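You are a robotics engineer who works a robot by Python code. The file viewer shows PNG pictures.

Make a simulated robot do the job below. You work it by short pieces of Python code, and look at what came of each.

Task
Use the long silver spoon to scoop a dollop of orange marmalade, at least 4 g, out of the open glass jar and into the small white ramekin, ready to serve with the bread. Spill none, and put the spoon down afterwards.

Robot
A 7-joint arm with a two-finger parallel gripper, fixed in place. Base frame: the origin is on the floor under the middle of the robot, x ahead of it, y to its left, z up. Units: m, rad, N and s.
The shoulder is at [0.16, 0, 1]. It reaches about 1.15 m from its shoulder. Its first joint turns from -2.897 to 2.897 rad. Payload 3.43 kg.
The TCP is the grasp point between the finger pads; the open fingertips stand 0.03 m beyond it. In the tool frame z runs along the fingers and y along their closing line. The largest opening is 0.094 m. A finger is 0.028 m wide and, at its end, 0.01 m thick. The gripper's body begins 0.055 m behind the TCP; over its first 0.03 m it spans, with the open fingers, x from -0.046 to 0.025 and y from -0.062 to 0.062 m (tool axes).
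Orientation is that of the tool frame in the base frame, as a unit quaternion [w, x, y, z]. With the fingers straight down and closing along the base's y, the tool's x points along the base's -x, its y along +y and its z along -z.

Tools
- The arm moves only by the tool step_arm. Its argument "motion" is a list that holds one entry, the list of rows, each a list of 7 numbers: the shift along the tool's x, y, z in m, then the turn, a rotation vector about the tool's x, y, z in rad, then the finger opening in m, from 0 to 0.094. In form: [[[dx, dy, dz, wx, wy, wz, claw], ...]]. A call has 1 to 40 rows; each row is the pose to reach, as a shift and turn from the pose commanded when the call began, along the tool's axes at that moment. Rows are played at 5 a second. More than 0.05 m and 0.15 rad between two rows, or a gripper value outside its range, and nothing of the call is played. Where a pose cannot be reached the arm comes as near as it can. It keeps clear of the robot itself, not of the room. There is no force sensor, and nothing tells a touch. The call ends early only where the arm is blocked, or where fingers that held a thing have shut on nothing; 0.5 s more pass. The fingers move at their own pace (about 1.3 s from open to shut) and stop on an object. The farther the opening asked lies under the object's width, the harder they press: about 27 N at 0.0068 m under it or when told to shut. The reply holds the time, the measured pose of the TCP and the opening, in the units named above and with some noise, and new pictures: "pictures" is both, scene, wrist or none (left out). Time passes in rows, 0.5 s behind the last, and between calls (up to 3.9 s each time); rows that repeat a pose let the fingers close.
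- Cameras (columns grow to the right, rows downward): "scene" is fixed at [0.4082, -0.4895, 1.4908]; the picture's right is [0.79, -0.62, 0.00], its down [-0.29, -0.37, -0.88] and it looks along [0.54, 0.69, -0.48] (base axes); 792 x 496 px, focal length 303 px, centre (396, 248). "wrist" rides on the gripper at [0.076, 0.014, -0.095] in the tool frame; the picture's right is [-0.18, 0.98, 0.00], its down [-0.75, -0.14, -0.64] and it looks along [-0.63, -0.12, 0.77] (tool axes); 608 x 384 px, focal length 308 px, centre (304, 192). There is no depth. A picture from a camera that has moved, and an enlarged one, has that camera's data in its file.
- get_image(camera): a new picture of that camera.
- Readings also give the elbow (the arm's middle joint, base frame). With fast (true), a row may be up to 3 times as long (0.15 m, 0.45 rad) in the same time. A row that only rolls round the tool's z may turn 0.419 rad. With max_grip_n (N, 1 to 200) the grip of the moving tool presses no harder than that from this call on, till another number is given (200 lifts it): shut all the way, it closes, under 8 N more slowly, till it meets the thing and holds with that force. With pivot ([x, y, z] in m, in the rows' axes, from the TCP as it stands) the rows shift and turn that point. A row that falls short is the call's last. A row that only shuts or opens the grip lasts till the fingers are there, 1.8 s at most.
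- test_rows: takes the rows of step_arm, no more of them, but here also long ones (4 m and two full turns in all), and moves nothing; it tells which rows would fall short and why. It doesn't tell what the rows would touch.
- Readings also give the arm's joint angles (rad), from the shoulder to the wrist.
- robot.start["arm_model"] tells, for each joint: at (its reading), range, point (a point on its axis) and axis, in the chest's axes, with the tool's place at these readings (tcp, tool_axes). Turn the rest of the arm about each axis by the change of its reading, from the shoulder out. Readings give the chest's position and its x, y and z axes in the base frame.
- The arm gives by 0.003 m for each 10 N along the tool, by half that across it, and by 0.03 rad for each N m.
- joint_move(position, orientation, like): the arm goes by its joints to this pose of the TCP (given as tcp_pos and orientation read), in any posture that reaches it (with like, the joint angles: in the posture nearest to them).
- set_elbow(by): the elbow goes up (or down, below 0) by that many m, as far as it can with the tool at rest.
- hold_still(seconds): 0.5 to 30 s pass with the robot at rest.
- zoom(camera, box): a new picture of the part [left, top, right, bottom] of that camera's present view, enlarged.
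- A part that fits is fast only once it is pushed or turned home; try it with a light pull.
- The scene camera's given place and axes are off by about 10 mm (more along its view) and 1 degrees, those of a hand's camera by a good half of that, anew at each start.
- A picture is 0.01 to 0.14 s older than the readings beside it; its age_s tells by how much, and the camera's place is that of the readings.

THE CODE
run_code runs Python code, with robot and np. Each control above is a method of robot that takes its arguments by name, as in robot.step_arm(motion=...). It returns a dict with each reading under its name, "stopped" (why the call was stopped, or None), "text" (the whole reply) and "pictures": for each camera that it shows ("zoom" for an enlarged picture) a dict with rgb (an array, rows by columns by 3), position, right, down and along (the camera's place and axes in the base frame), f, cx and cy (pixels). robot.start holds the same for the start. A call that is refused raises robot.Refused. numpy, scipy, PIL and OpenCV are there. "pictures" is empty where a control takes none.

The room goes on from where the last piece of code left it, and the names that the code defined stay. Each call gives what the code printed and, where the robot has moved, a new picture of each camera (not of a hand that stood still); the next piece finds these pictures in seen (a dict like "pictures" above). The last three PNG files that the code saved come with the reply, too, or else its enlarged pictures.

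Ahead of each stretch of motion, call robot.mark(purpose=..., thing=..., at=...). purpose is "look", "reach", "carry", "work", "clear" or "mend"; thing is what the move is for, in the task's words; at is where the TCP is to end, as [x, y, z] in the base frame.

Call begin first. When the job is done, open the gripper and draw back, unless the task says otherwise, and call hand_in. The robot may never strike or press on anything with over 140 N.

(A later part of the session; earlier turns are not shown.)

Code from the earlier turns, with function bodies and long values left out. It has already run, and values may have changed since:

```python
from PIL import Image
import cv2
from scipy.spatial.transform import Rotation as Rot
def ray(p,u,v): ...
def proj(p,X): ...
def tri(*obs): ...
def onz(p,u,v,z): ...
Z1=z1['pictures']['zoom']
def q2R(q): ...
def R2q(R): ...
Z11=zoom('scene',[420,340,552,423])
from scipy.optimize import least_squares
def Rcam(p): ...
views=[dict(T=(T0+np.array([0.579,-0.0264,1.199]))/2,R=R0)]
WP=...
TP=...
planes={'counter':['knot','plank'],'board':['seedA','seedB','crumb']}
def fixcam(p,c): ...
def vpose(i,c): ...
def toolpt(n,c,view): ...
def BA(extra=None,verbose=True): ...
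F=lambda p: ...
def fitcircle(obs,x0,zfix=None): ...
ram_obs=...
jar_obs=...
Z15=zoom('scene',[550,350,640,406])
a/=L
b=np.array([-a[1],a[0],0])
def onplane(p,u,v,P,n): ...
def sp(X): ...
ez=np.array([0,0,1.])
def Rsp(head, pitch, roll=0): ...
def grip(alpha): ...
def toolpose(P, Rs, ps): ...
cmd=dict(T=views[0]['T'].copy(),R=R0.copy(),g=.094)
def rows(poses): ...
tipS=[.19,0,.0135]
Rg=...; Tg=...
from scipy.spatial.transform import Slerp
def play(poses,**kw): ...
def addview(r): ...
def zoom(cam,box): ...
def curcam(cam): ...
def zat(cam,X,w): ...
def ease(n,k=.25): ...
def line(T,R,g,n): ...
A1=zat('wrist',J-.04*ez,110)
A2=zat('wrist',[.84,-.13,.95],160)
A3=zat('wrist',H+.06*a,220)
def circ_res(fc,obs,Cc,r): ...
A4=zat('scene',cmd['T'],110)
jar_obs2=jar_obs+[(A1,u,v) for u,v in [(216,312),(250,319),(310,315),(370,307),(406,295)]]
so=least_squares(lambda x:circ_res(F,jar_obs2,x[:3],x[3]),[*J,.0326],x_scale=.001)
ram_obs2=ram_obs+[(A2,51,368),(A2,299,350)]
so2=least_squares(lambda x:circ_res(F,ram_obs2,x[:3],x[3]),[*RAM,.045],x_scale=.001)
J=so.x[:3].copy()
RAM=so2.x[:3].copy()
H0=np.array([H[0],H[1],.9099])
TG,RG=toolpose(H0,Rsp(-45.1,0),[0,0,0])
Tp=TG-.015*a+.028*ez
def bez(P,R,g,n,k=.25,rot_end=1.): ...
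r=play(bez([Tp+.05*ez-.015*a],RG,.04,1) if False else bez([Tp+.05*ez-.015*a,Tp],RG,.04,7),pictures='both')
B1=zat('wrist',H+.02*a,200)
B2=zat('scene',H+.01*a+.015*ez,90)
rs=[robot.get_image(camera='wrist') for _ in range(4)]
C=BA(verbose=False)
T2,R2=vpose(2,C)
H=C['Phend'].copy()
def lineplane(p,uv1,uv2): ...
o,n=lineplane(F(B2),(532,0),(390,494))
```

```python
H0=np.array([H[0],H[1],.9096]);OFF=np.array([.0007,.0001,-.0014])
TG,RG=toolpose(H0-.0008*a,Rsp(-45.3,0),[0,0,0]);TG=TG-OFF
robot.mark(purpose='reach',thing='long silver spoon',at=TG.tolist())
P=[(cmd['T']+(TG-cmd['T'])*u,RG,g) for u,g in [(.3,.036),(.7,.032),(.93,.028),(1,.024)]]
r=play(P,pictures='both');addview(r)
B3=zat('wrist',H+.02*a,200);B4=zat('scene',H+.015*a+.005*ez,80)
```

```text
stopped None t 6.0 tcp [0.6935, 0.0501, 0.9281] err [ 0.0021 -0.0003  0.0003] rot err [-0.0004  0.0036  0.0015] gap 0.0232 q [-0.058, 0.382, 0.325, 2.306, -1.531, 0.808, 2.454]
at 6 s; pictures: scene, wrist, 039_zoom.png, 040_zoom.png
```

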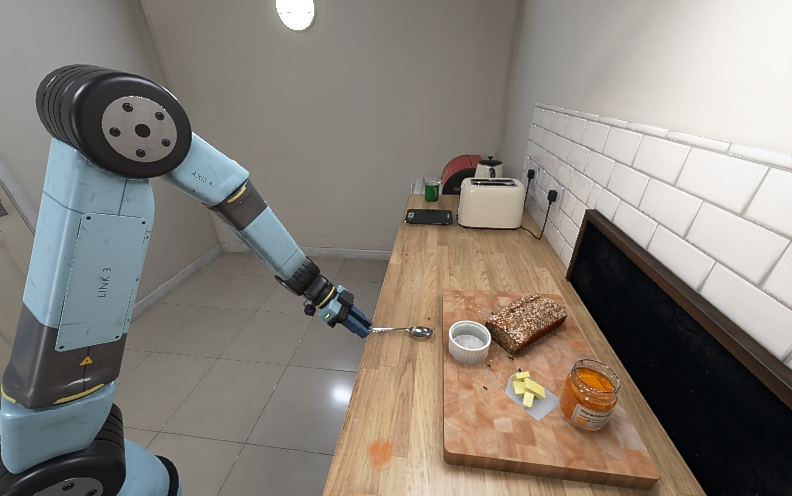

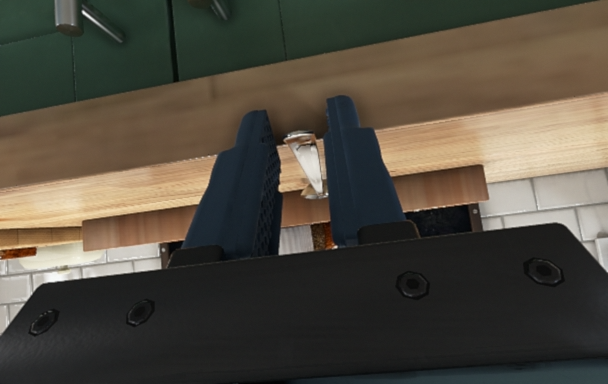

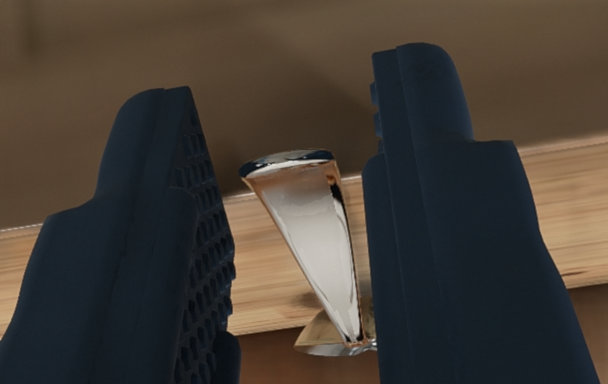

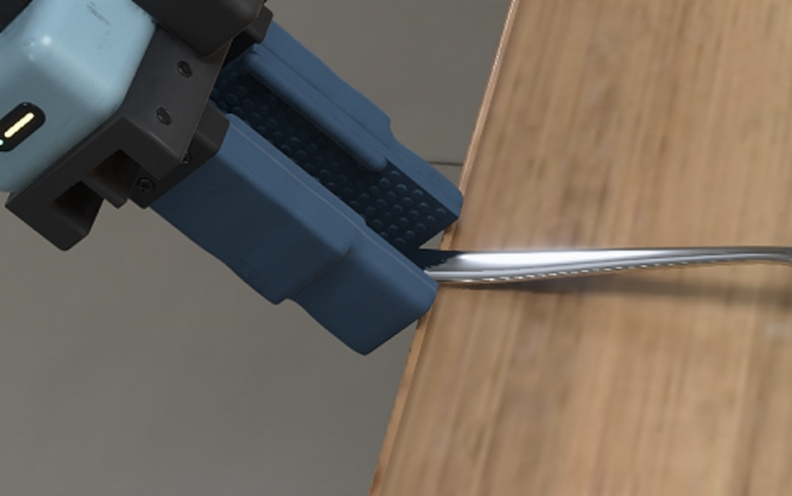

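```python
r=play([(TG,RG,0.)],pictures='wrist');addview(r)
B5=zoom('wrist',[240,110,380,198+10])
if 0.007<r['finger_gap']<0.016:
    Tl=TG+.09*ez-.015*b
    robot.mark(purpose='carry',thing='long silver spoon',at=Tl.tolist())
    r=play(bez([TG+.045*ez,Tl],RG,0.,5,k=.4),pictures='both');addview(r)
    B6=zoom('wrist',[240,110,380,208]);B7=zat('scene',H+.09*a+.09*ez-.015*b,120)
```

```text
stopped None t 6.8 tcp [0.6909, 0.0513, 0.9279] err [-0.0005  0.0009  0.0001] rot err [-0.0038 -0.0026  0.0027] gap 0.0118 q [-0.063, 0.386, 0.325, 2.309, -1.541, 0.817, 2.468]
stopped None t 8.2 tcp [0.6826, 0.0391, 1.0183] err [ 0.0018 -0.0008  0.0005] rot err [-0.0001  0.0015  0.0042] gap 0.0118 q [-0.017, 0.19, 0.34, 2.283, -1.302, 0.792, 2.159]
at 8 s; pictures: scene, wrist, 043_zoom.png, 045_zoom.png, 046_zoom.png
```

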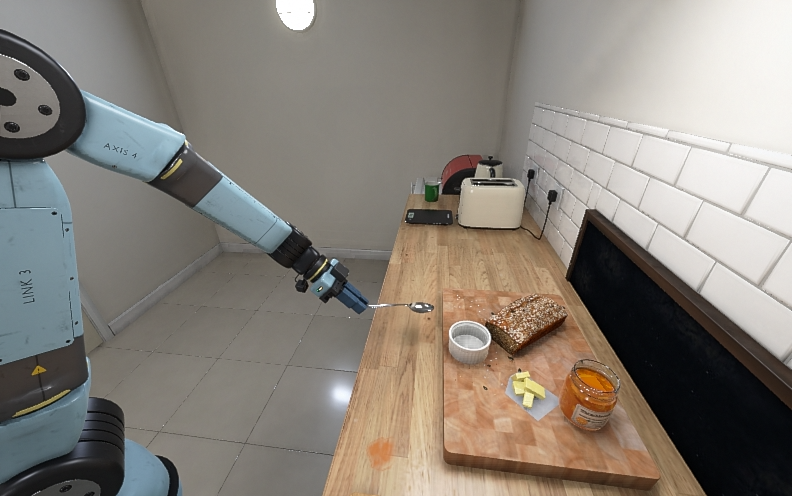

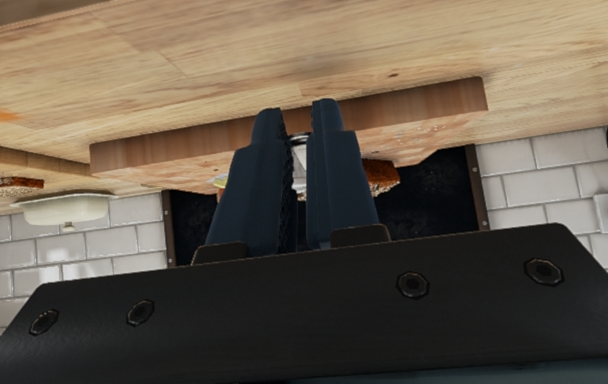

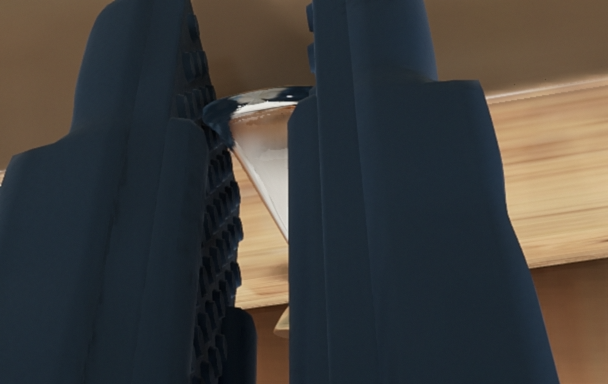

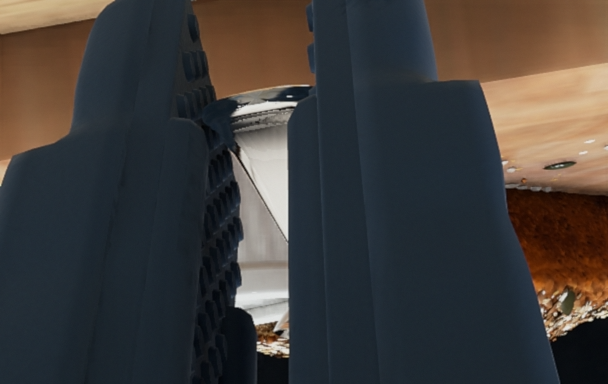

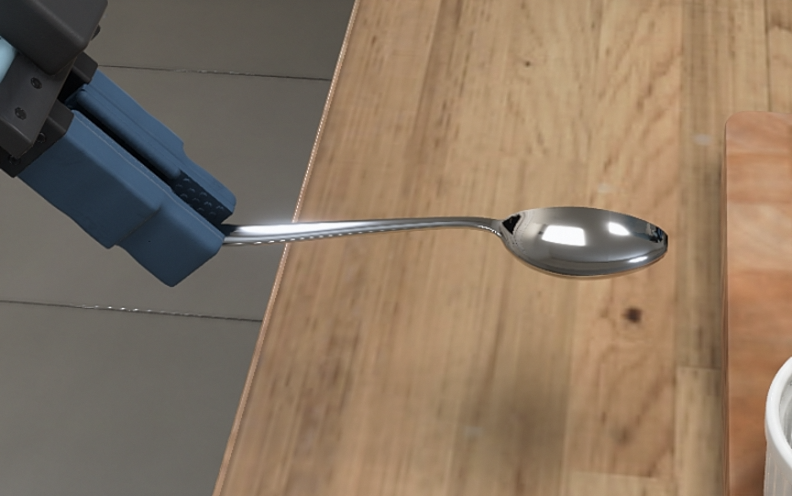

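```python
def tool2sp(X,i):
    T,R=vpose(i,C);return Tg+Rg@(R.T@(X-T))
def sp2w(p,i):
    T,R=vpose(i,C);return T+(R@Rg.T@(np.atleast_2d(p)-Tg).T).T
i=len(views)-1;T,R=vpose(i,C)
for uv in [(225,234),(300,230),(380,224),(450,220),(501,225),(667,240)]:
    print(uv,tool2sp(onplane(F(B7),*uv,T,R[:,1]),i))
print('before',tool2sp(C['Ptip'],3),tool2sp(C['Pneck'],3),tool2sp(C['Phend'],3))
th=np.linspace(0,2*np.pi,40)
rimS=np.stack([.159+.031*np.cos(th),.019*np.sin(th)*(1-.12*np.cos(th)),.0125+0*th],1)
def overlay(p,pts,name,col=(0,255,0)):
    im=np.ascontiguousarray(p['rgb']).copy()
    for P in pts:
        for u,v in proj(F(p),P): cv2.circle(im,(int(round(u)),int(round(v))),1,col,-1)
    Image.fromarray(im).save(name)
overlay(B7,[sp2w(rimS,i)],'o1.png')
B8=zoom('wrist',[260,150,340,200]);overlay(B8,[sp2w(rimS,i)],'o2.png');overlay(B5,[sp2w(rimS,4)],'o3.png')
```

```text
(225, 234) [ 0.0254 -0.      0.001 ]
(300, 230) [0.054  0.     0.0056]
(380, 224) [ 0.0841 -0.      0.0113]
(450, 220) [ 0.11   -0.      0.0156]
(501, 225) [ 0.1287 -0.      0.015 ]
(667, 240) [0.1888 0.     0.0138]
before [ 0.19   -0.0023  0.0141] [ 0.1274 -0.0004  0.013 ] [ 0.0004 -0.      0.0004]
at 8 s; pictures: o1.png, o2.png, o3.png
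```

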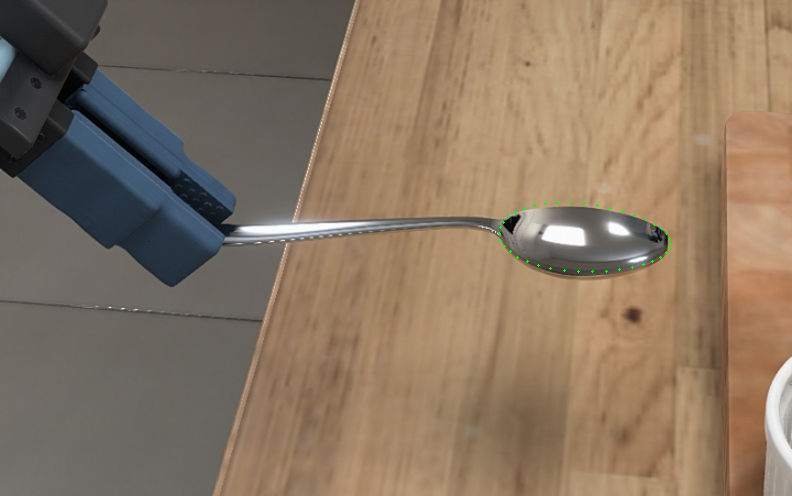

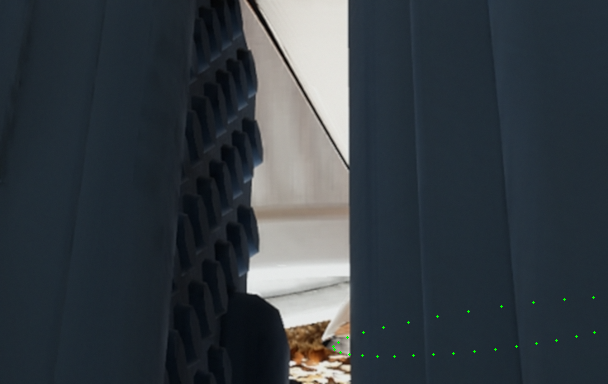

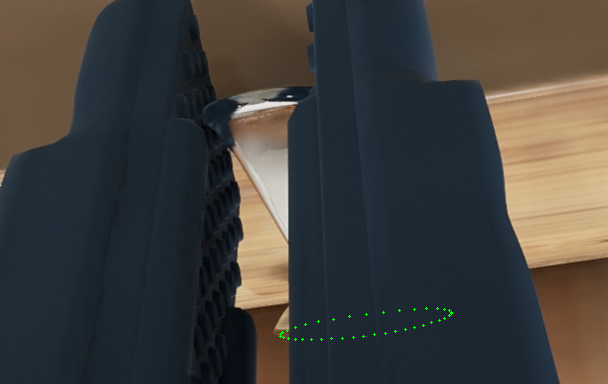

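```python
Tg=Tg+np.array([.0005,.001,.0005])   # measured seat of the spoon in the hand
pts=[]
for rr in np.linspace(0,1,9):
    for t in np.linspace(0,2*np.pi,48,endpoint=False):
        pts.append([.159+.031*rr*np.cos(t),.0195*rr*np.sin(t)*(1-.12*np.cos(t)),.0125*(.6*rr**2+.4*(1-np.sqrt(1-rr**2)))])
for t in np.linspace(0,2*np.pi,48): pts.append([.159+.031*np.cos(t),.0195*np.sin(t)*(1-.12*np.cos(t)),.014])
hs=np.linspace(0,.13,66);hh=np.interp(hs,[0,.026,.042,.06,.08,.1,.113,.122,.13],[.002,.002,.004,.007,.011,.015,.0165,.016,.0135])
for s_,h_ in zip(hs,hh):
    for y in (-.004,.004): pts.append([s_,y,h_-.003])
SP=np.array(pts)
prof=np.array([[.0355,.957],[.0355,1.015],[.0324,1.025],[.031,1.029],[.031,1.0495],[.0345,1.0495],[.0345,1.03]])
def jarclear(X):
    q=np.stack([np.linalg.norm(X[:,:2]-J[:2],axis=1),X[:,2]],1);d=np.full(len(q),1.)
    for p0,p1 in zip(prof[:-1],prof[1:]):
        t=np.clip((q-p0)@(p1-p0)/((p1-p0)@(p1-p0)),0,1);d=np.minimum(d,np.linalg.norm(q-p0-t[:,None]*(p1-p0),axis=1))
    bad=(q[:,1]<1.0495)&(q[:,0]>np.interp(q[:,1],prof[:5,1],prof[:5,0]))&(q[:,0]<.042)
    return np.where(bad,-d,d).min()
HD=-60;dh=np.array([np.cos(np.radians(HD)),np.sin(np.radians(HD)),0]);dl=np.cross(ez,dh)
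def tipW(u,z): return np.array([J[0],J[1],z])+u*dh
def cloud(P,Rs,ps): return P+(SP-ps)@Rs.T
def cl(u,z,pit): return jarclear(cloud(tipW(u,z),Rsp(HD,pit),tipS))
for pit in (60,55,50,45,40,35,30,25,20,15,10,5,0):
    best=None
    for u in np.arange(.018,.034,.001):
        z=1.075
        while z>.975 and (cl(u,z-.0005,pit)>.003): z-=.0005
        if best is None or z<best[1]: best=(u,z)
    print(pit,np.round(best,4),'bowl centre z',round(cloud(tipW(*best),Rsp(HD,pit),tipS)[0,2],4))
def spoonpath(Ps,Rs0,Rs1,ps,n,k=.25,rot=lambda u:u):
    from scipy.special import comb
    m=len(Ps)-1;sl=Slerp([0,1],Rot.from_matrix([Rs0,Rs1]));out=[]
    for u in ease(n,k):
        u=min(u,1);P=sum(comb(m,i)*u**i*(1-u)**(m-i)*np.array(Ps[i]) for i in range(m+1))
        T,R=toolpose(P,sl(np.clip(rot(u),0,1)).as_matrix(),ps);out.append((T-OFF,R,0.))
    return out
def spnow(ps):
    Rs=cmd['R']@Rg.T;return cmd['T']+OFF+Rs@(np.array(ps)-Tg),Rs
def steps(P):
    Q=[(cmd['T'],cmd['R'],0)]+P
    return max(np.linalg.norm(x[0]-y[0]) for x,y in zip(Q,Q[1:])),max(Rot.from_matrix(x[1].T@y[1]).magnitude() for x,y in zip(Q,Q[1:]))
OFF=np.array([.0008,0,-.0005])
p0,Rs0=spnow(tipS);p1=tipW(-.006,1.060)
P=spoonpath([p0,p0+[0,-.05,.09],p1-.025*dh+.06*ez,p1],Rs0,Rsp(HD,62),tipS,15)
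print(steps(P),robot.test_rows(motion=[rows(P)])['text'])
print(np.array([T+R@Rg.T@(np.array(tipS)-Tg) for T,R,g in P]))
```

```text
60 [0.018  0.9745] bowl centre z 0.9946
55 [0.027  0.9765] bowl centre z 0.9942
50 [0.027 0.987] bowl centre z 1.0021
45 [0.027  0.9965] bowl centre z 1.0089
40 [0.027  1.0055] bowl centre z 1.0151
35 [0.027  1.0135] bowl centre z 1.0202
30 [0.027 1.022] bowl centre z 1.0258
25 [0.027  1.0295] bowl centre z 1.0304
20 [0.027  1.0375] bowl centre z 1.0354
15 [0.027 1.043] bowl centre z 1.038
10 [0.027 1.048] bowl centre z 1.0401
5 [0.027 1.053] bowl centre z 1.0423
0 [0.031 1.055] bowl centre z 1.0415
(np.float64(0.05035083600398553), 0.0985911796505807) every row is in reach
[[ 0.8152 -0.0992  1.0172]
 [ 0.8155 -0.1058  1.0263]
 [ 0.8166 -0.1196  1.0403]
 [ 0.8196 -0.144   1.0572]
 [ 0.8242 -0.1756  1.072 ]
 [ 0.83   -0.211   1.0832]
 [ 0.8366 -0.2483  1.091 ]
 [ 0.8436 -0.2859  1.0952]
 [ 0.8508 -0.3219  1.0958]
 [ 0.8577 -0.3545  1.0928]
 [ 0.8641 -0.3821  1.0863]
 [ 0.8692 -0.4014  1.0771]
 [ 0.8723 -0.411   1.0685]
 [ 0.8738 -0.4146  1.0626]
 [ 0.8743 -0.4155  1.0605]]
at 8 s; pictures: scene, wrist
```

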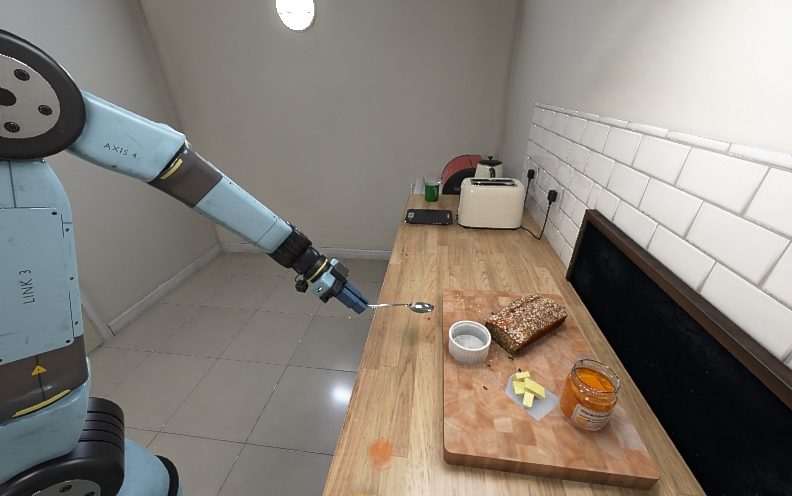

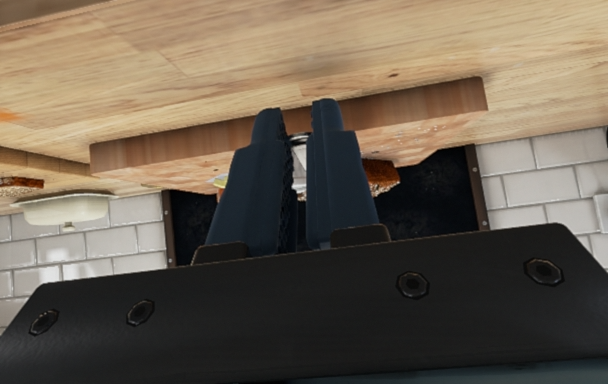

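```python
p1=tipW(-.009,1.058)
P=spoonpath([p0,p0+[0,-.05,.09],p1-.02*dh+.06*ez,p1],Rs0,Rsp(HD,62),tipS,17)
print(steps(P),min(jarclear(T+(SP-Tg)@(R@Rg.T).T) for T,R,g in P))
robot.mark(purpose='carry',thing='long silver spoon to the open glass jar',at=P[-1][0].tolist())
r=play(P,pictures='both');i=addview(r)
D1=zat('scene',J+.0*ez,150);D2=zat('wrist',J,200)
jr=J+.0327*np.stack([np.cos(th),np.sin(th),0*th],1)
overlay(D1,[sp2w(rimS,i),jr],'o1.png');overlay(D2,[sp2w(rimS,i),jr],'o2.png')
```

```text
(np.float64(0.04438799862833461), 0.0869922173387477) 0.016635212629358343
stopped None t 12.1 tcp [0.8313, -0.338, 1.2294] err [ 0.0011 -0.0008 -0.0005] rot err [-0.0009  0.0029 -0.0027] gap 0.0118 q [0.576, 0.74, 0.182, 0.733, 0.051, 1.92, 0.635]
at 12 s; pictures: scene, wrist, o1.png, o2.png
```

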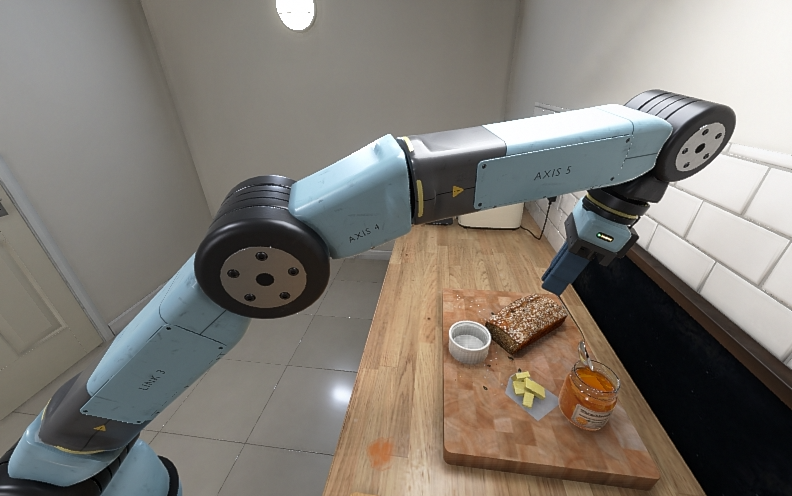

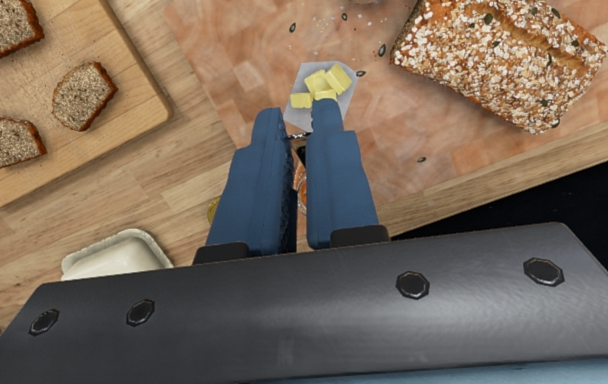

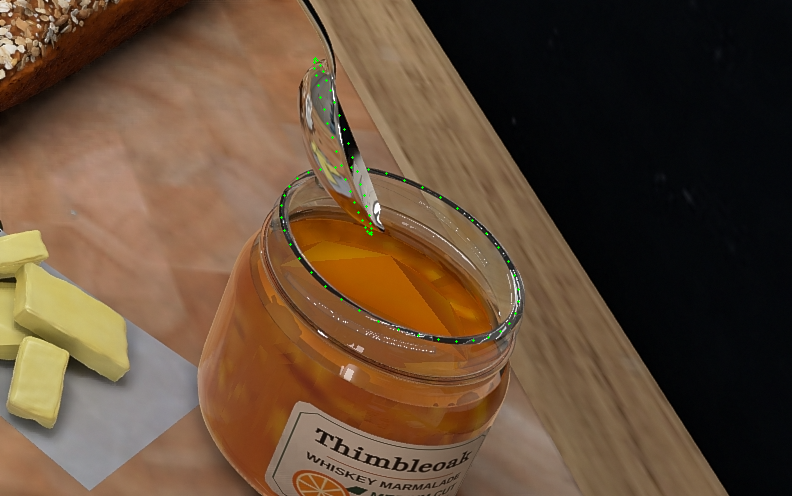

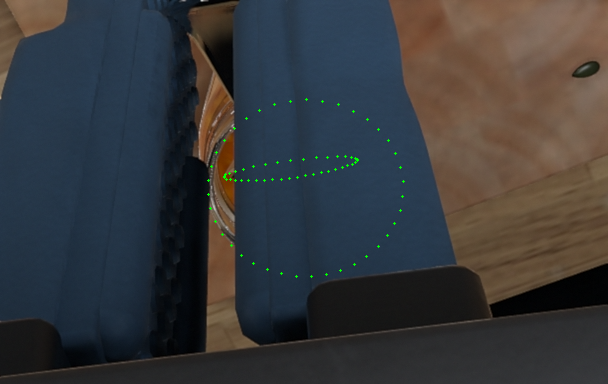

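```python
D3=zat('scene',J+.035*ez-.02*dh,85);D4=zoom('wrist',[265,165,335,209]);D5=zat('scene',cmd['T']-.02*ez,110)
T,R=vpose(i,C)
for n in ('f++','f-+','f+-','f--'): print(n,proj(F(D5),T+R@toolpt(n,C,i)))
print(proj(F(D3),sp2w([tipS,[.128,0,.015],[.159,0,0],[.1,0,.015]],i)))
print(proj(F(D4),sp2w([[.155,-.0192,.0125]],i)))
```

```text
f++ [284.2386 226.9829]
f-+ [406.8329 282.8315]
f+- [284.534 261.522]
f-- [410.1161 319.1106]
[[426.0385 368.9627]
 [339.8276 104.3748]
 [294.301  244.4858]
 [294.5097 -20.7645]]
[[329.0083 264.7579]]
at 12 s; pictures: 055_zoom.png, 056_zoom.png, 057_zoom.png
```

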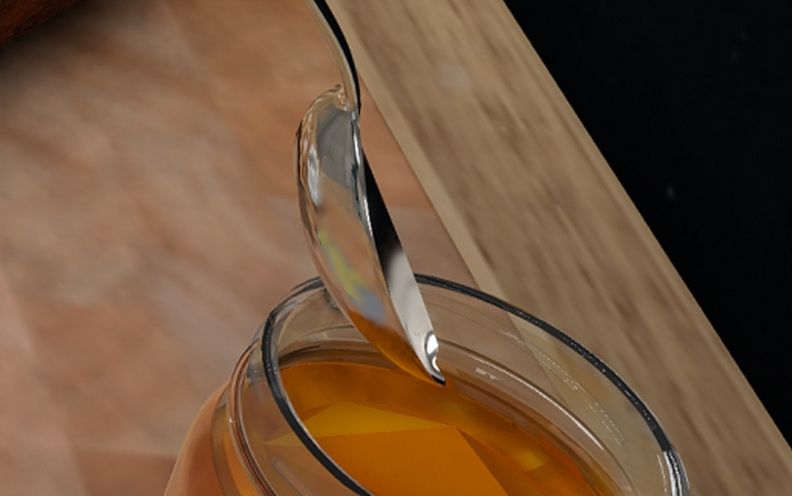

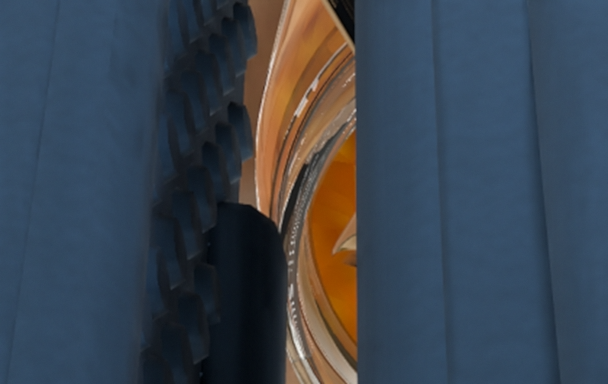

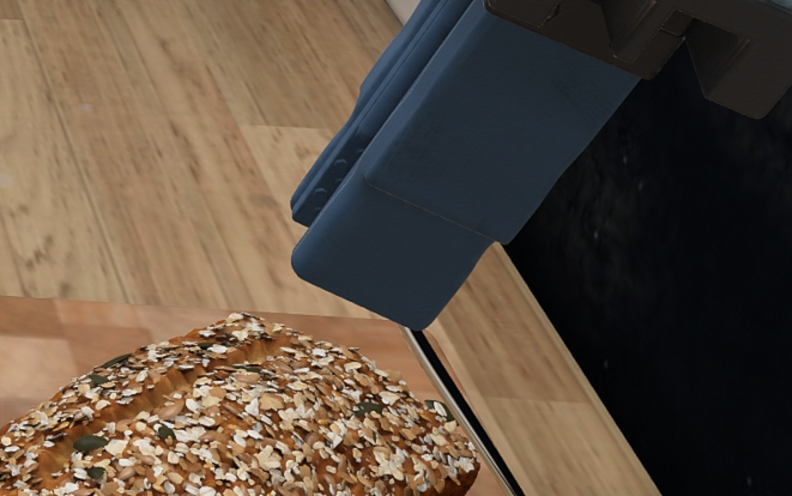

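```python
D6=zoom('wrist',[270,0,430,101]);D7=zoom('wrist',[380,130,470,187])
for n,uv in dict(pA=(391,288),pB=(415,154),pC=(543,110),pD=(597,181),oat=(493,265),pap=(511,318),pap2=(707,483)).items():
    X=onz(F(Z11),*uv,.95);print(n,X,proj(F(D6),X))
X=onz(F(Z15),280,110,.95);print(X,proj(F(D7),X))
```

```text
pA [ 0.7809 -0.2831  0.95  ] [ 83.1533 111.7011]
pB [ 0.8318 -0.2541  0.95  ] [282.7735  71.1646]
pC [ 0.8848 -0.2708  0.95  ] [426.8487 199.6818]
pD [ 0.8724 -0.3009  0.95  ] [346.6391 286.3531]
oat [ 0.8149 -0.2987  0.95  ] [172.9816 209.4222]
pap [ 0.8026 -0.3143  0.95  ] [117.3929 247.0023]
pap2 [ 0.8014 -0.3832  0.95  ] [ 43.9188 459.3502]
[ 0.9958 -0.3718  0.95  ] [318.4295 239.4151]
at 12 s; pictures: 058_zoom.png, 059_zoom.png
```

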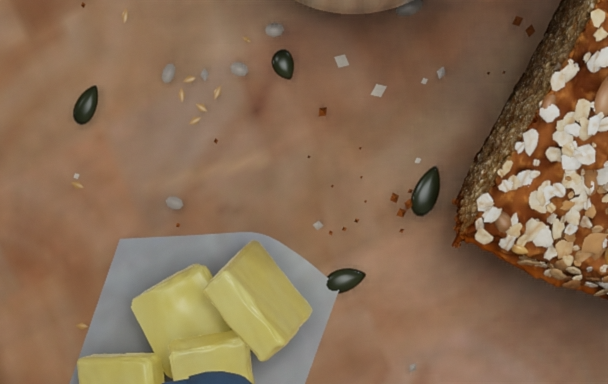

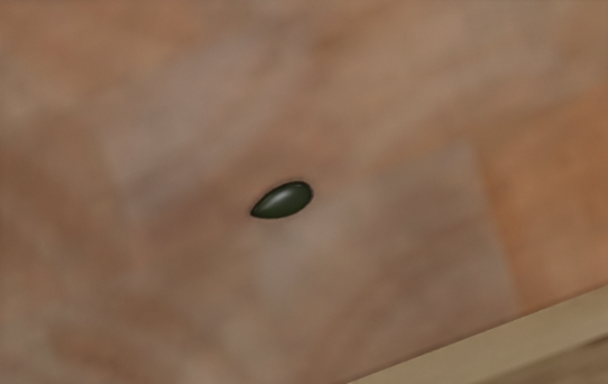

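```python
for n,(uv,w) in dict(pA=((391,288),(86,105)),pB=((415,154),(283,64)),pC=((543,110),(426,191)),pD=((597,181),(346,280)),oat=((493,265),(174,203)),pap=((511,318),(120,239))).items():
    WP[n]=[(Z11,*uv,.3),(D6,*w,.4)]
planes['board']+=['oat','pap'];TP['f++'].append((D5,293,221,.4))
C=BA(verbose=False);print({k:C[k] for k in ('st','sr','wt','wr','v%d'%i,'Poat','Ppap','PpA')})
jar_obs3=jar_obs2+[(D4,291,255),(D4,305,178),(D4,340,128),(D4,302,330)]
so=least_squares(lambda x:circ_res(F,jar_obs3,x[:3],x[3]),[*J,.0326],x_scale=.001);print(so.x,so.fun.round(1));J=so.x[:3].copy()
T,R=vpose(i,C);print('actual-cmd',T-cmd['T'],Rot.from_matrix(R@cmd['R'].T).as_rotvec())
c0=sp2w([.16,0,.01],i)[0]
Xt=onplane(F(D3),445,383,c0,R[:,1]);Xn=onplane(F(D3),353,105,c0,R[:,1]);Xb=onplane(F(D3),310,246,c0,R[:,1])
print('tip',tool2sp(Xt,i),'neck',tool2sp(Xn,i),'bottom',tool2sp(Xb,i))
Xe=onplane(F(D4),333,250,sp2w([.156,0,0],i)[0],(R@Rg.T)[:,0]);print('edge',tool2sp(Xe,i))
loc=lambda X:np.array([(X-J)@dh,(X-J)@dl,X[2]])
print('tip seen',loc(Xt),'tip commanded',loc(spnow(tipS)[0]),'edge',loc(Xe))
print('neck seen',loc(Xn),loc(spnow([.128,0,.015])[0]))
```

```text
{'st': array([-0.002 ,  0.007 ,  0.0018]), 'sr': array([-0.004 , -0.0112,  0.0095]), 'wt': array([-0.0095, -0.0008,  0.0042]), 'wr': array([-0.0045, -0.    , -0.0005]), 'v6': array([ 0.0001, -0.0002,  0.0004, -0.0005,  0.    , -0.0001]), 'Poat': array([ 0.8146, -0.2973,  0.9492]), 'Ppap': array([ 0.8026, -0.3125,  0.949 ]), 'PpA': array([ 0.781 , -0.2815,  0.9488])}
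[ 0.8781 -0.4194  1.0476  0.0325] [ 0.   0.2 -0.2 -0.3 -0.2 -0.2  0.3  0.3  0.2 -0.  -0.2  0.1  0.5  0.5
  0.3  0.3  0.  -0.3  0.5  0.1 -1. ]
actual-cmd [ 0.0007 -0.0006  0.0001] [-0.0014  0.003  -0.0028]
tip [ 0.1936 -0.      0.0135] neck [ 0.1286 -0.      0.0149] bottom [ 0.1597 -0.      0.0003]
edge [ 0.156  -0.0188  0.0111]
tip seen [-0.0059 -0.0019  1.0555] tip commanded [-0.0079 -0.0006  1.058 ] edge [-0.0257 -0.0205  1.0876]
neck seen [-0.0351 -0.0016  1.1135] [-0.0357 -0.0006  1.1134]
at 12 s; pictures: none, as the robot has not moved
```

```python
OFF=np.array([.0001,-.001,0.])   # measured at the bowl in this posture
prof[:,1]-=.0005
def upz(K):
    out=[]
    for u,z,p in K:
        T,R=toolpose(tipW(u,z),Rsp(HD,p),tipS);out.append((T-OFF,R,0.))
    return out
K1=[(-.0065,1.053,62),(-.0035,1.043,62),(0,1.032,62),(.003,1.022,61.5),(.006,1.013,61),(.009,1.005,60.5),(.012,.999,59.5),(.015,.9955,58),(.018,.994,56),(.021,.9935,54),(.023,.994,52),(.0245,.995,50)]
K2=[(.0255,.997,47.5),(.0255,1.000,45),(.0255,1.0035,42.5),(.0255,1.0075,40),(.0255,1.0115,37.5),(.0255,1.0155,35),(.0255,1.0195,32.5),(.0255,1.0235,30),(.0255,1.028,27),(.0255,1.0325,24),(.0255,1.039,20),(.0255,1.045,15),(.0255,1.051,10),(.0265,1.058,5),(.028,1.063,2),(.029,1.065,0)]
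print([round(cl(*k)*1000,1) for k in K1],[round(cl(*k)*1000,1) for k in K2])
P=upz(K1);print(steps(P),robot.test_rows(motion=[rows(upz(K1+K2))])['text'])
robot.mark(purpose='work',thing='scoop orange marmalade out of the open glass jar',at=P[-1][0].tolist())
r=play(P,pictures='both');i=addview(r)
E1=zat('scene',J-.01*ez,150);E2=zoom('wrist',[265,165,335,209])
hl=np.stack([hs,0*hs,hh],1)[::3]
Image.fromarray(E1['rgb']).save('o0.png');overlay(E1,[sp2w(rimS,i),sp2w(hl,i),J+.0325*np.stack([np.cos(th),np.sin(th),0*th],1)],'o1.png');Image.fromarray(E2['rgb']).save('o2.png')
```

```text
[np.float64(14.5), np.float64(9.5), np.float64(6.0), np.float64(4.3), np.float64(4.8), np.float64(6.7), np.float64(8.8), np.float64(9.9), np.float64(9.3), np.float64(9.1), np.float64(8.4), np.float64(7.5)] [np.float64(6.3), np.float64(4.9), np.float64(4.2), np.float64(4.0), np.float64(3.6), np.float64(3.3), np.float64(3.2), np.float64(3.3), np.float64(2.5), np.float64(2.7), np.float64(3.3), np.float64(3.5), np.float64(4.3), np.float64(6.8), np.float64(9.5), np.float64(10.2)]
(np.float64(0.011543396380615106), 0.034906585039886785) every row is in reach
stopped None t 14.9 tcp [0.8309, -0.3358, 1.1432] err [ 0.0001 -0.001  -0.0014] rot err [ 0.0008  0.0048 -0.0036] gap 0.0118 q [0.569, 0.621, 0.169, 1.121, -0.047, 1.48, 0.628]
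at 15 s; pictures: scene, wrist, o0.png, o1.png, o2.png
```

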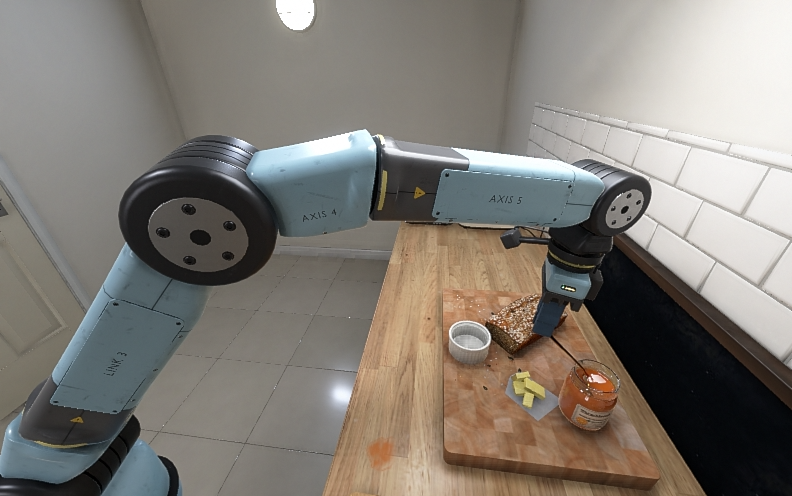

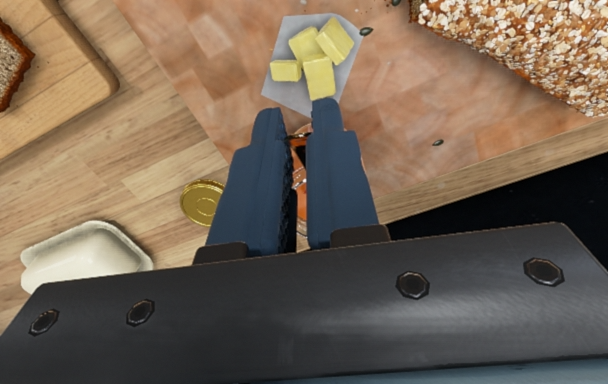

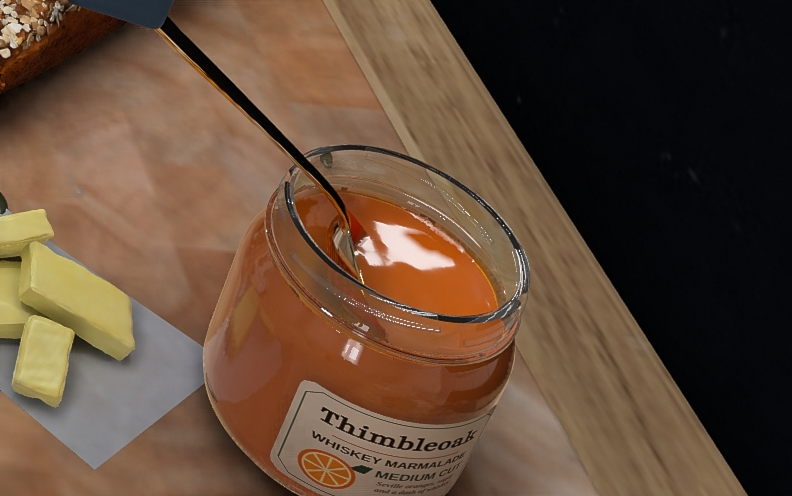

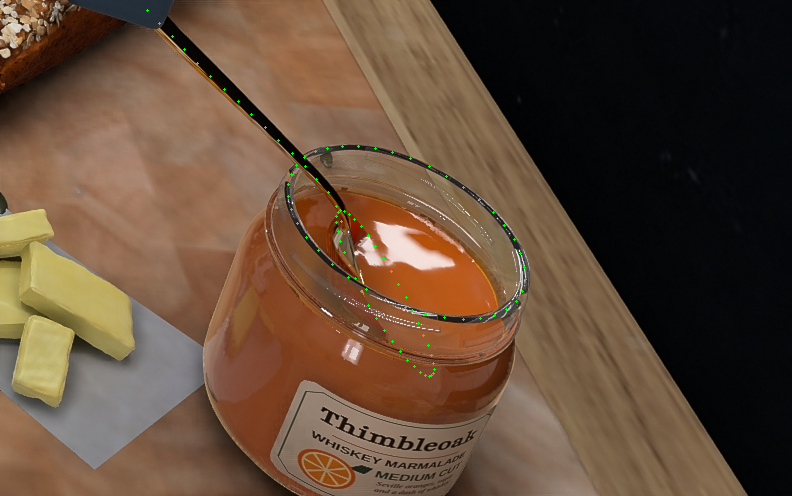

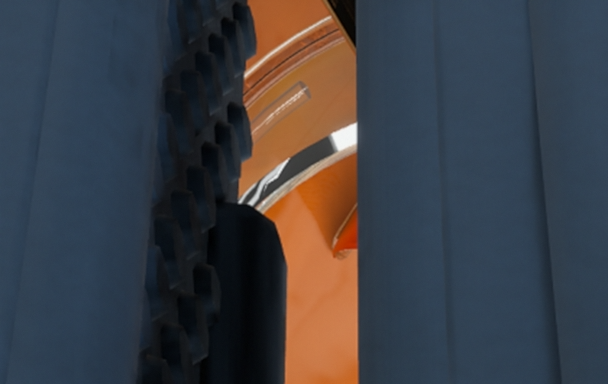

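```python
K2[8]=(.0255,1.0288,27);K2[9]=(.0255,1.0333,24)
P=upz(K2)
robot.mark(purpose='work',thing='scoop orange marmalade out of the open glass jar',at=P[-1][0].tolist())
r=play(P,pictures='both');i=addview(r)
E3=zat('scene',J+.0*ez,130);E4=zoom('wrist',[255,150,345,207])
```

```text
stopped None t 19.0 tcp [0.7969, -0.2767, 1.0683] err [-0.0004 -0.     -0.0005] rot err [-0.0007 -0.001   0.0019] gap 0.0119 q [0.068, 0.354, -0.241, 1.888, -1.004, 0.522, 1.574]
at 19 s; pictures: scene, wrist, 066_zoom.png, 067_zoom.png
```

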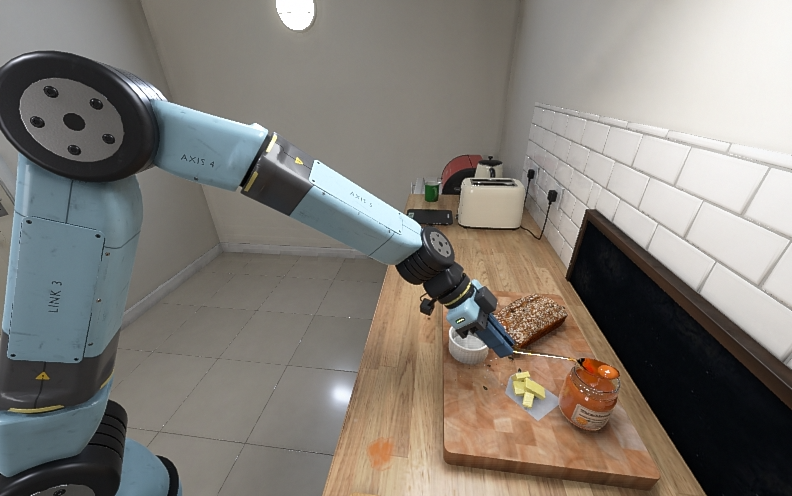

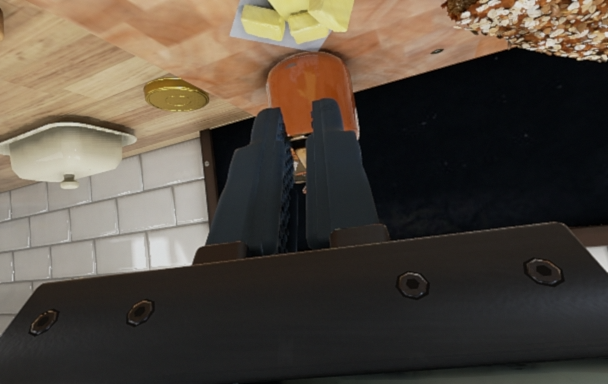

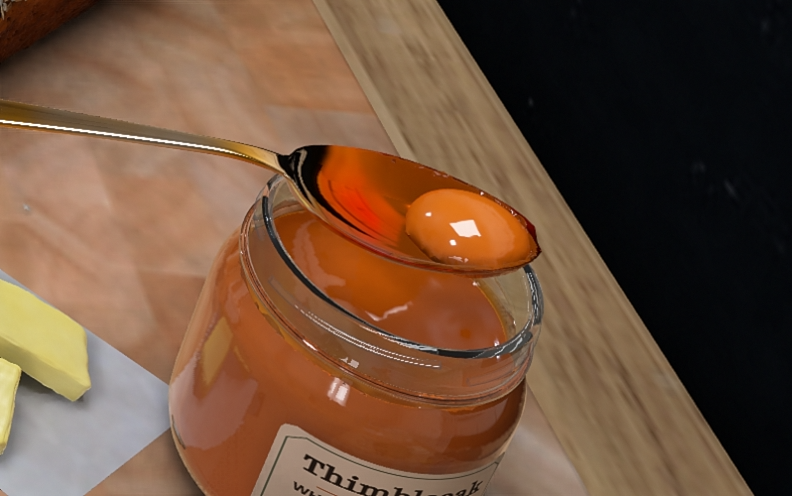

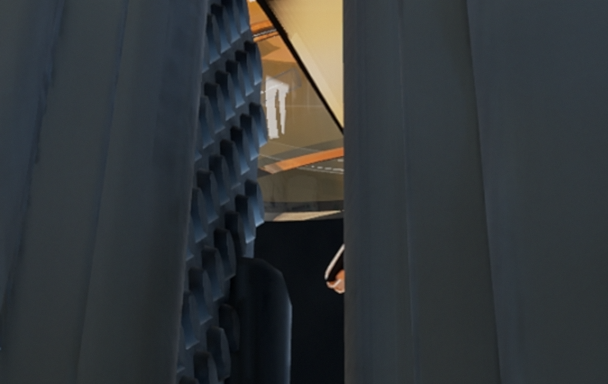

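```python
E5=zat('scene',sp2w([.165,0,.01],i)[0],60)
for uv in [(405,220),(530,245),(445,189),(490,266),(468,228)]:
    print(uv,tool2sp(onz(F(E3),*uv,1.063),i))
```

```text
(405, 220) [ 0.1591 -0.005   0.0116]
(530, 245) [ 0.1887 -0.002   0.0116]
(445, 189) [0.1709 0.0108 0.0116]
(490, 266) [ 0.1775 -0.0135  0.0116]
(468, 228) [ 0.1744 -0.0018  0.0116]
at 19 s; pictures: 069_zoom.png
```

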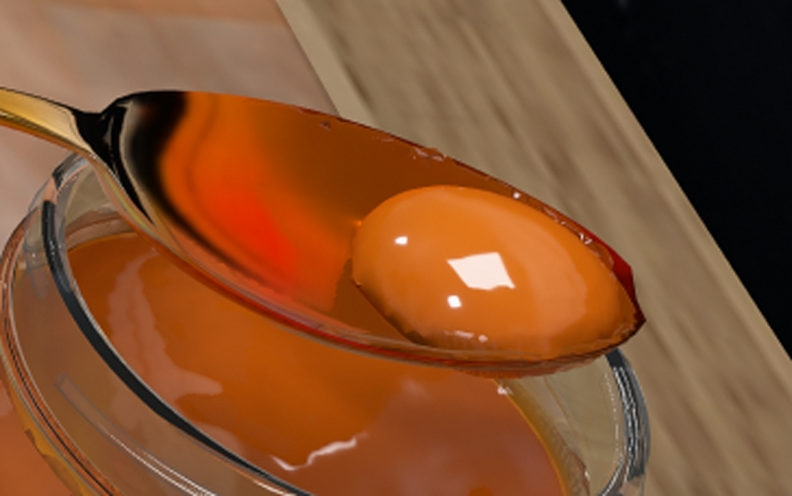

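```python
so2=least_squares(lambda x:circ_res(F,ram_obs2,x[:3],x[3]),[*RAM,.045],x_scale=.001);RAM=so2.x[:3].copy();print(so2.x)
def ramW(u,z): return np.array([RAM[0],RAM[1],z])+u*dh
p0,Rs0=spnow(tipS);p1=ramW(.014,1.022)
P=spoonpath([p0,p0+(p1-p0)*[.35,.35,0]+.008*ez,p0+(p1-p0)*[.8,.8,0]-.015*ez,p1],Rs0,Rsp(HD,0),tipS,13,k=.4)
print(steps(P),[round(1000*jarclear(T+OFF+(SP-Tg)@(R@Rg.T).T)) for T,R,g in P],robot.test_rows(motion=[rows(P)])['text'])
robot.mark(purpose='carry',thing='dollop of orange marmalade to the small white ramekin',at=P[-1][0].tolist())
r=play(P,pictures='both');i=addview(r)
G1=zat('scene',RAM+.005*ez,90);G2=zoom('scene',[430,310,650,447])
```

```text
[ 0.8309 -0.1944  0.9946  0.0452]
(np.float64(0.03541494078756795), 4.950769783529194e-18) [9, 6, 4, 8, 26, 57, 90, 122, 146, 163, 173, 179, 181] every row is in reach
stopped None t 22.0 tcp [0.7429, -0.0398, 1.0251] err [ 0.0003 -0.0012 -0.0007] rot err [0.0022 0.0004 0.0031] gap 0.0119 q [-0.284, 0.291, -0.134, 2.098, -1.108, 0.78, 2.044]
at 23 s; pictures: scene, wrist, 072_zoom.png, 073_zoom.png
```

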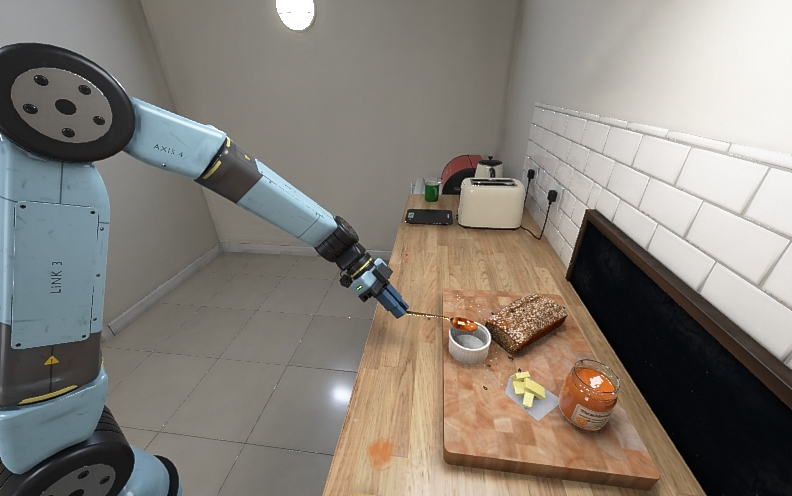

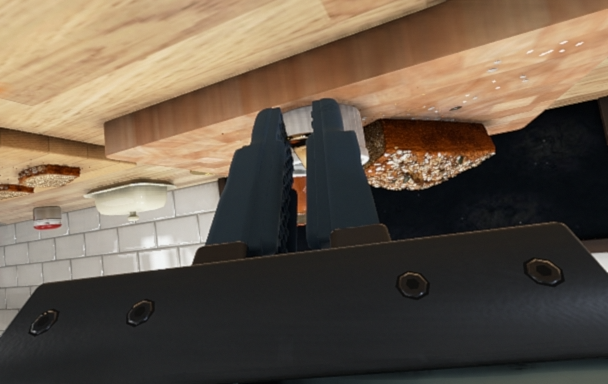

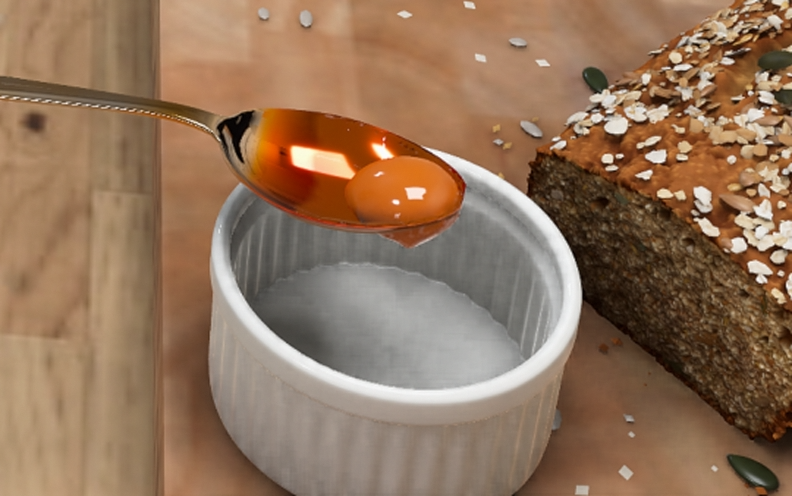

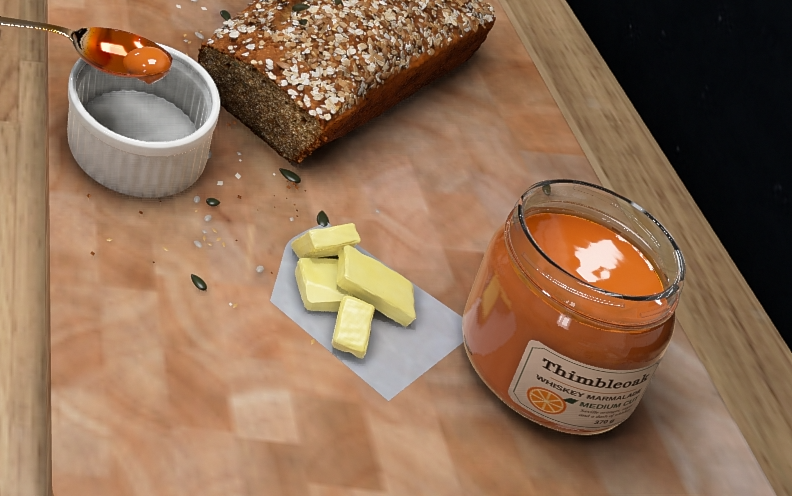

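```python
rprof=np.array([[0,.957],[.037,.957],[.039,.997],[.046,.997]])
def ramclear(X):
    q=np.stack([np.linalg.norm(X[:,:2]-RAM[:2],axis=1),X[:,2]],1);d=np.full(len(q),1.)
    for p0,p1 in zip(rprof[:-1],rprof[1:]):
        t=np.clip((q-p0)@(p1-p0)/((p1-p0)@(p1-p0)),0,1);d=np.minimum(d,np.linalg.norm(q-p0-t[:,None]*(p1-p0),axis=1))
    return d.min()
spw=lambda T,R:T+OFF+(SP-Tg)@(R@Rg.T).T
p0,Rs0=spnow(tipS);p1=ramW(.0,.984)
P=spoonpath([p0,p1],Rs0,Rsp(HD,78),tipS,14)
t=robot.test_rows(motion=[rows(P)])['text']
print(steps(P),[round(1000*ramclear(spw(T,R))) for T,R,g in P],t)
if t.startswith('every'):
    robot.mark(purpose='work',thing='tip the marmalade into the small white ramekin',at=P[-1][0].tolist())
    r=play(P,pictures='both');i=addview(r)
    G3=zat('scene',RAM+.0*ez,110)
```

```text
(np.float64(0.022004901711924707), 0.1296530301481505) [16, 16, 17, 18, 19, 20, 20, 21, 21, 21, 22, 22, 22, 22] every row is in reach
stopped None t 26.7 tcp [0.8143, -0.1617, 1.1738] err [ 0.0007 -0.0002  0.0011] rot err [-0.0011  0.0003  0.0035] gap 0.0119 q [0.384, 0.59, 0.061, 1.176, 0.34, 1.812, 0.726]
at 27 s; pictures: scene, wrist, 077_zoom.png
```

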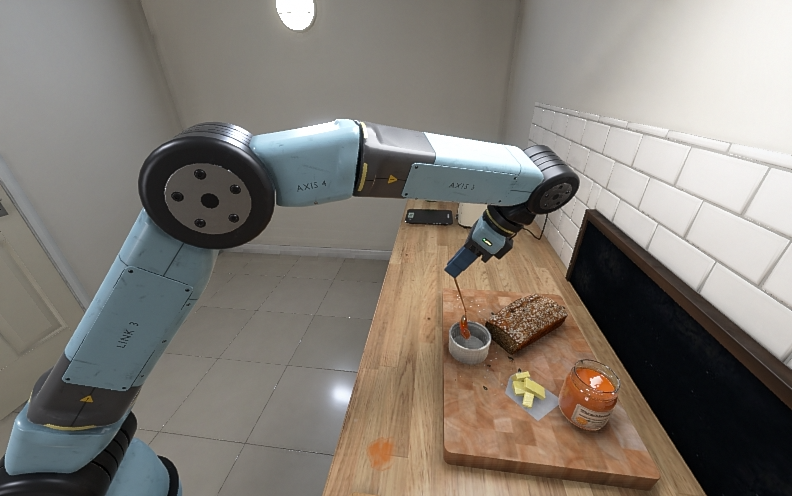

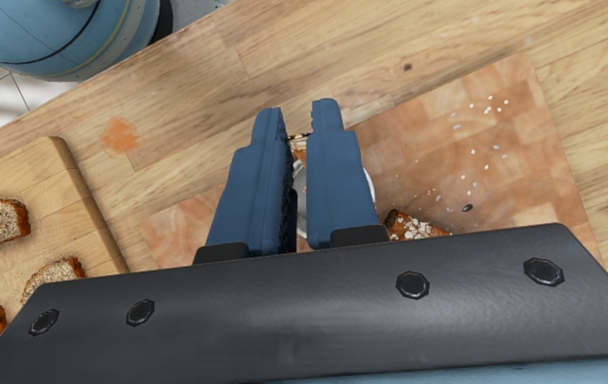

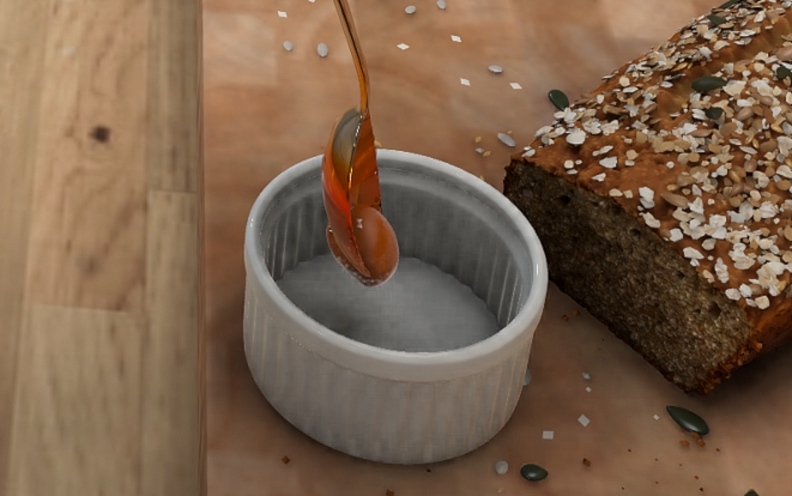

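```python
G4=zat('scene',RAM-.005*ez,66)
robot.hold_still(seconds=3)
G5=zat('scene',RAM-.005*ez,66)
robot.hold_still(seconds=3)
G6=zat('scene',RAM-.005*ez,66)
```

```text
at 33 s; pictures: scene, wrist, 079_zoom.png, 081_zoom.png, 083_zoom.png
```

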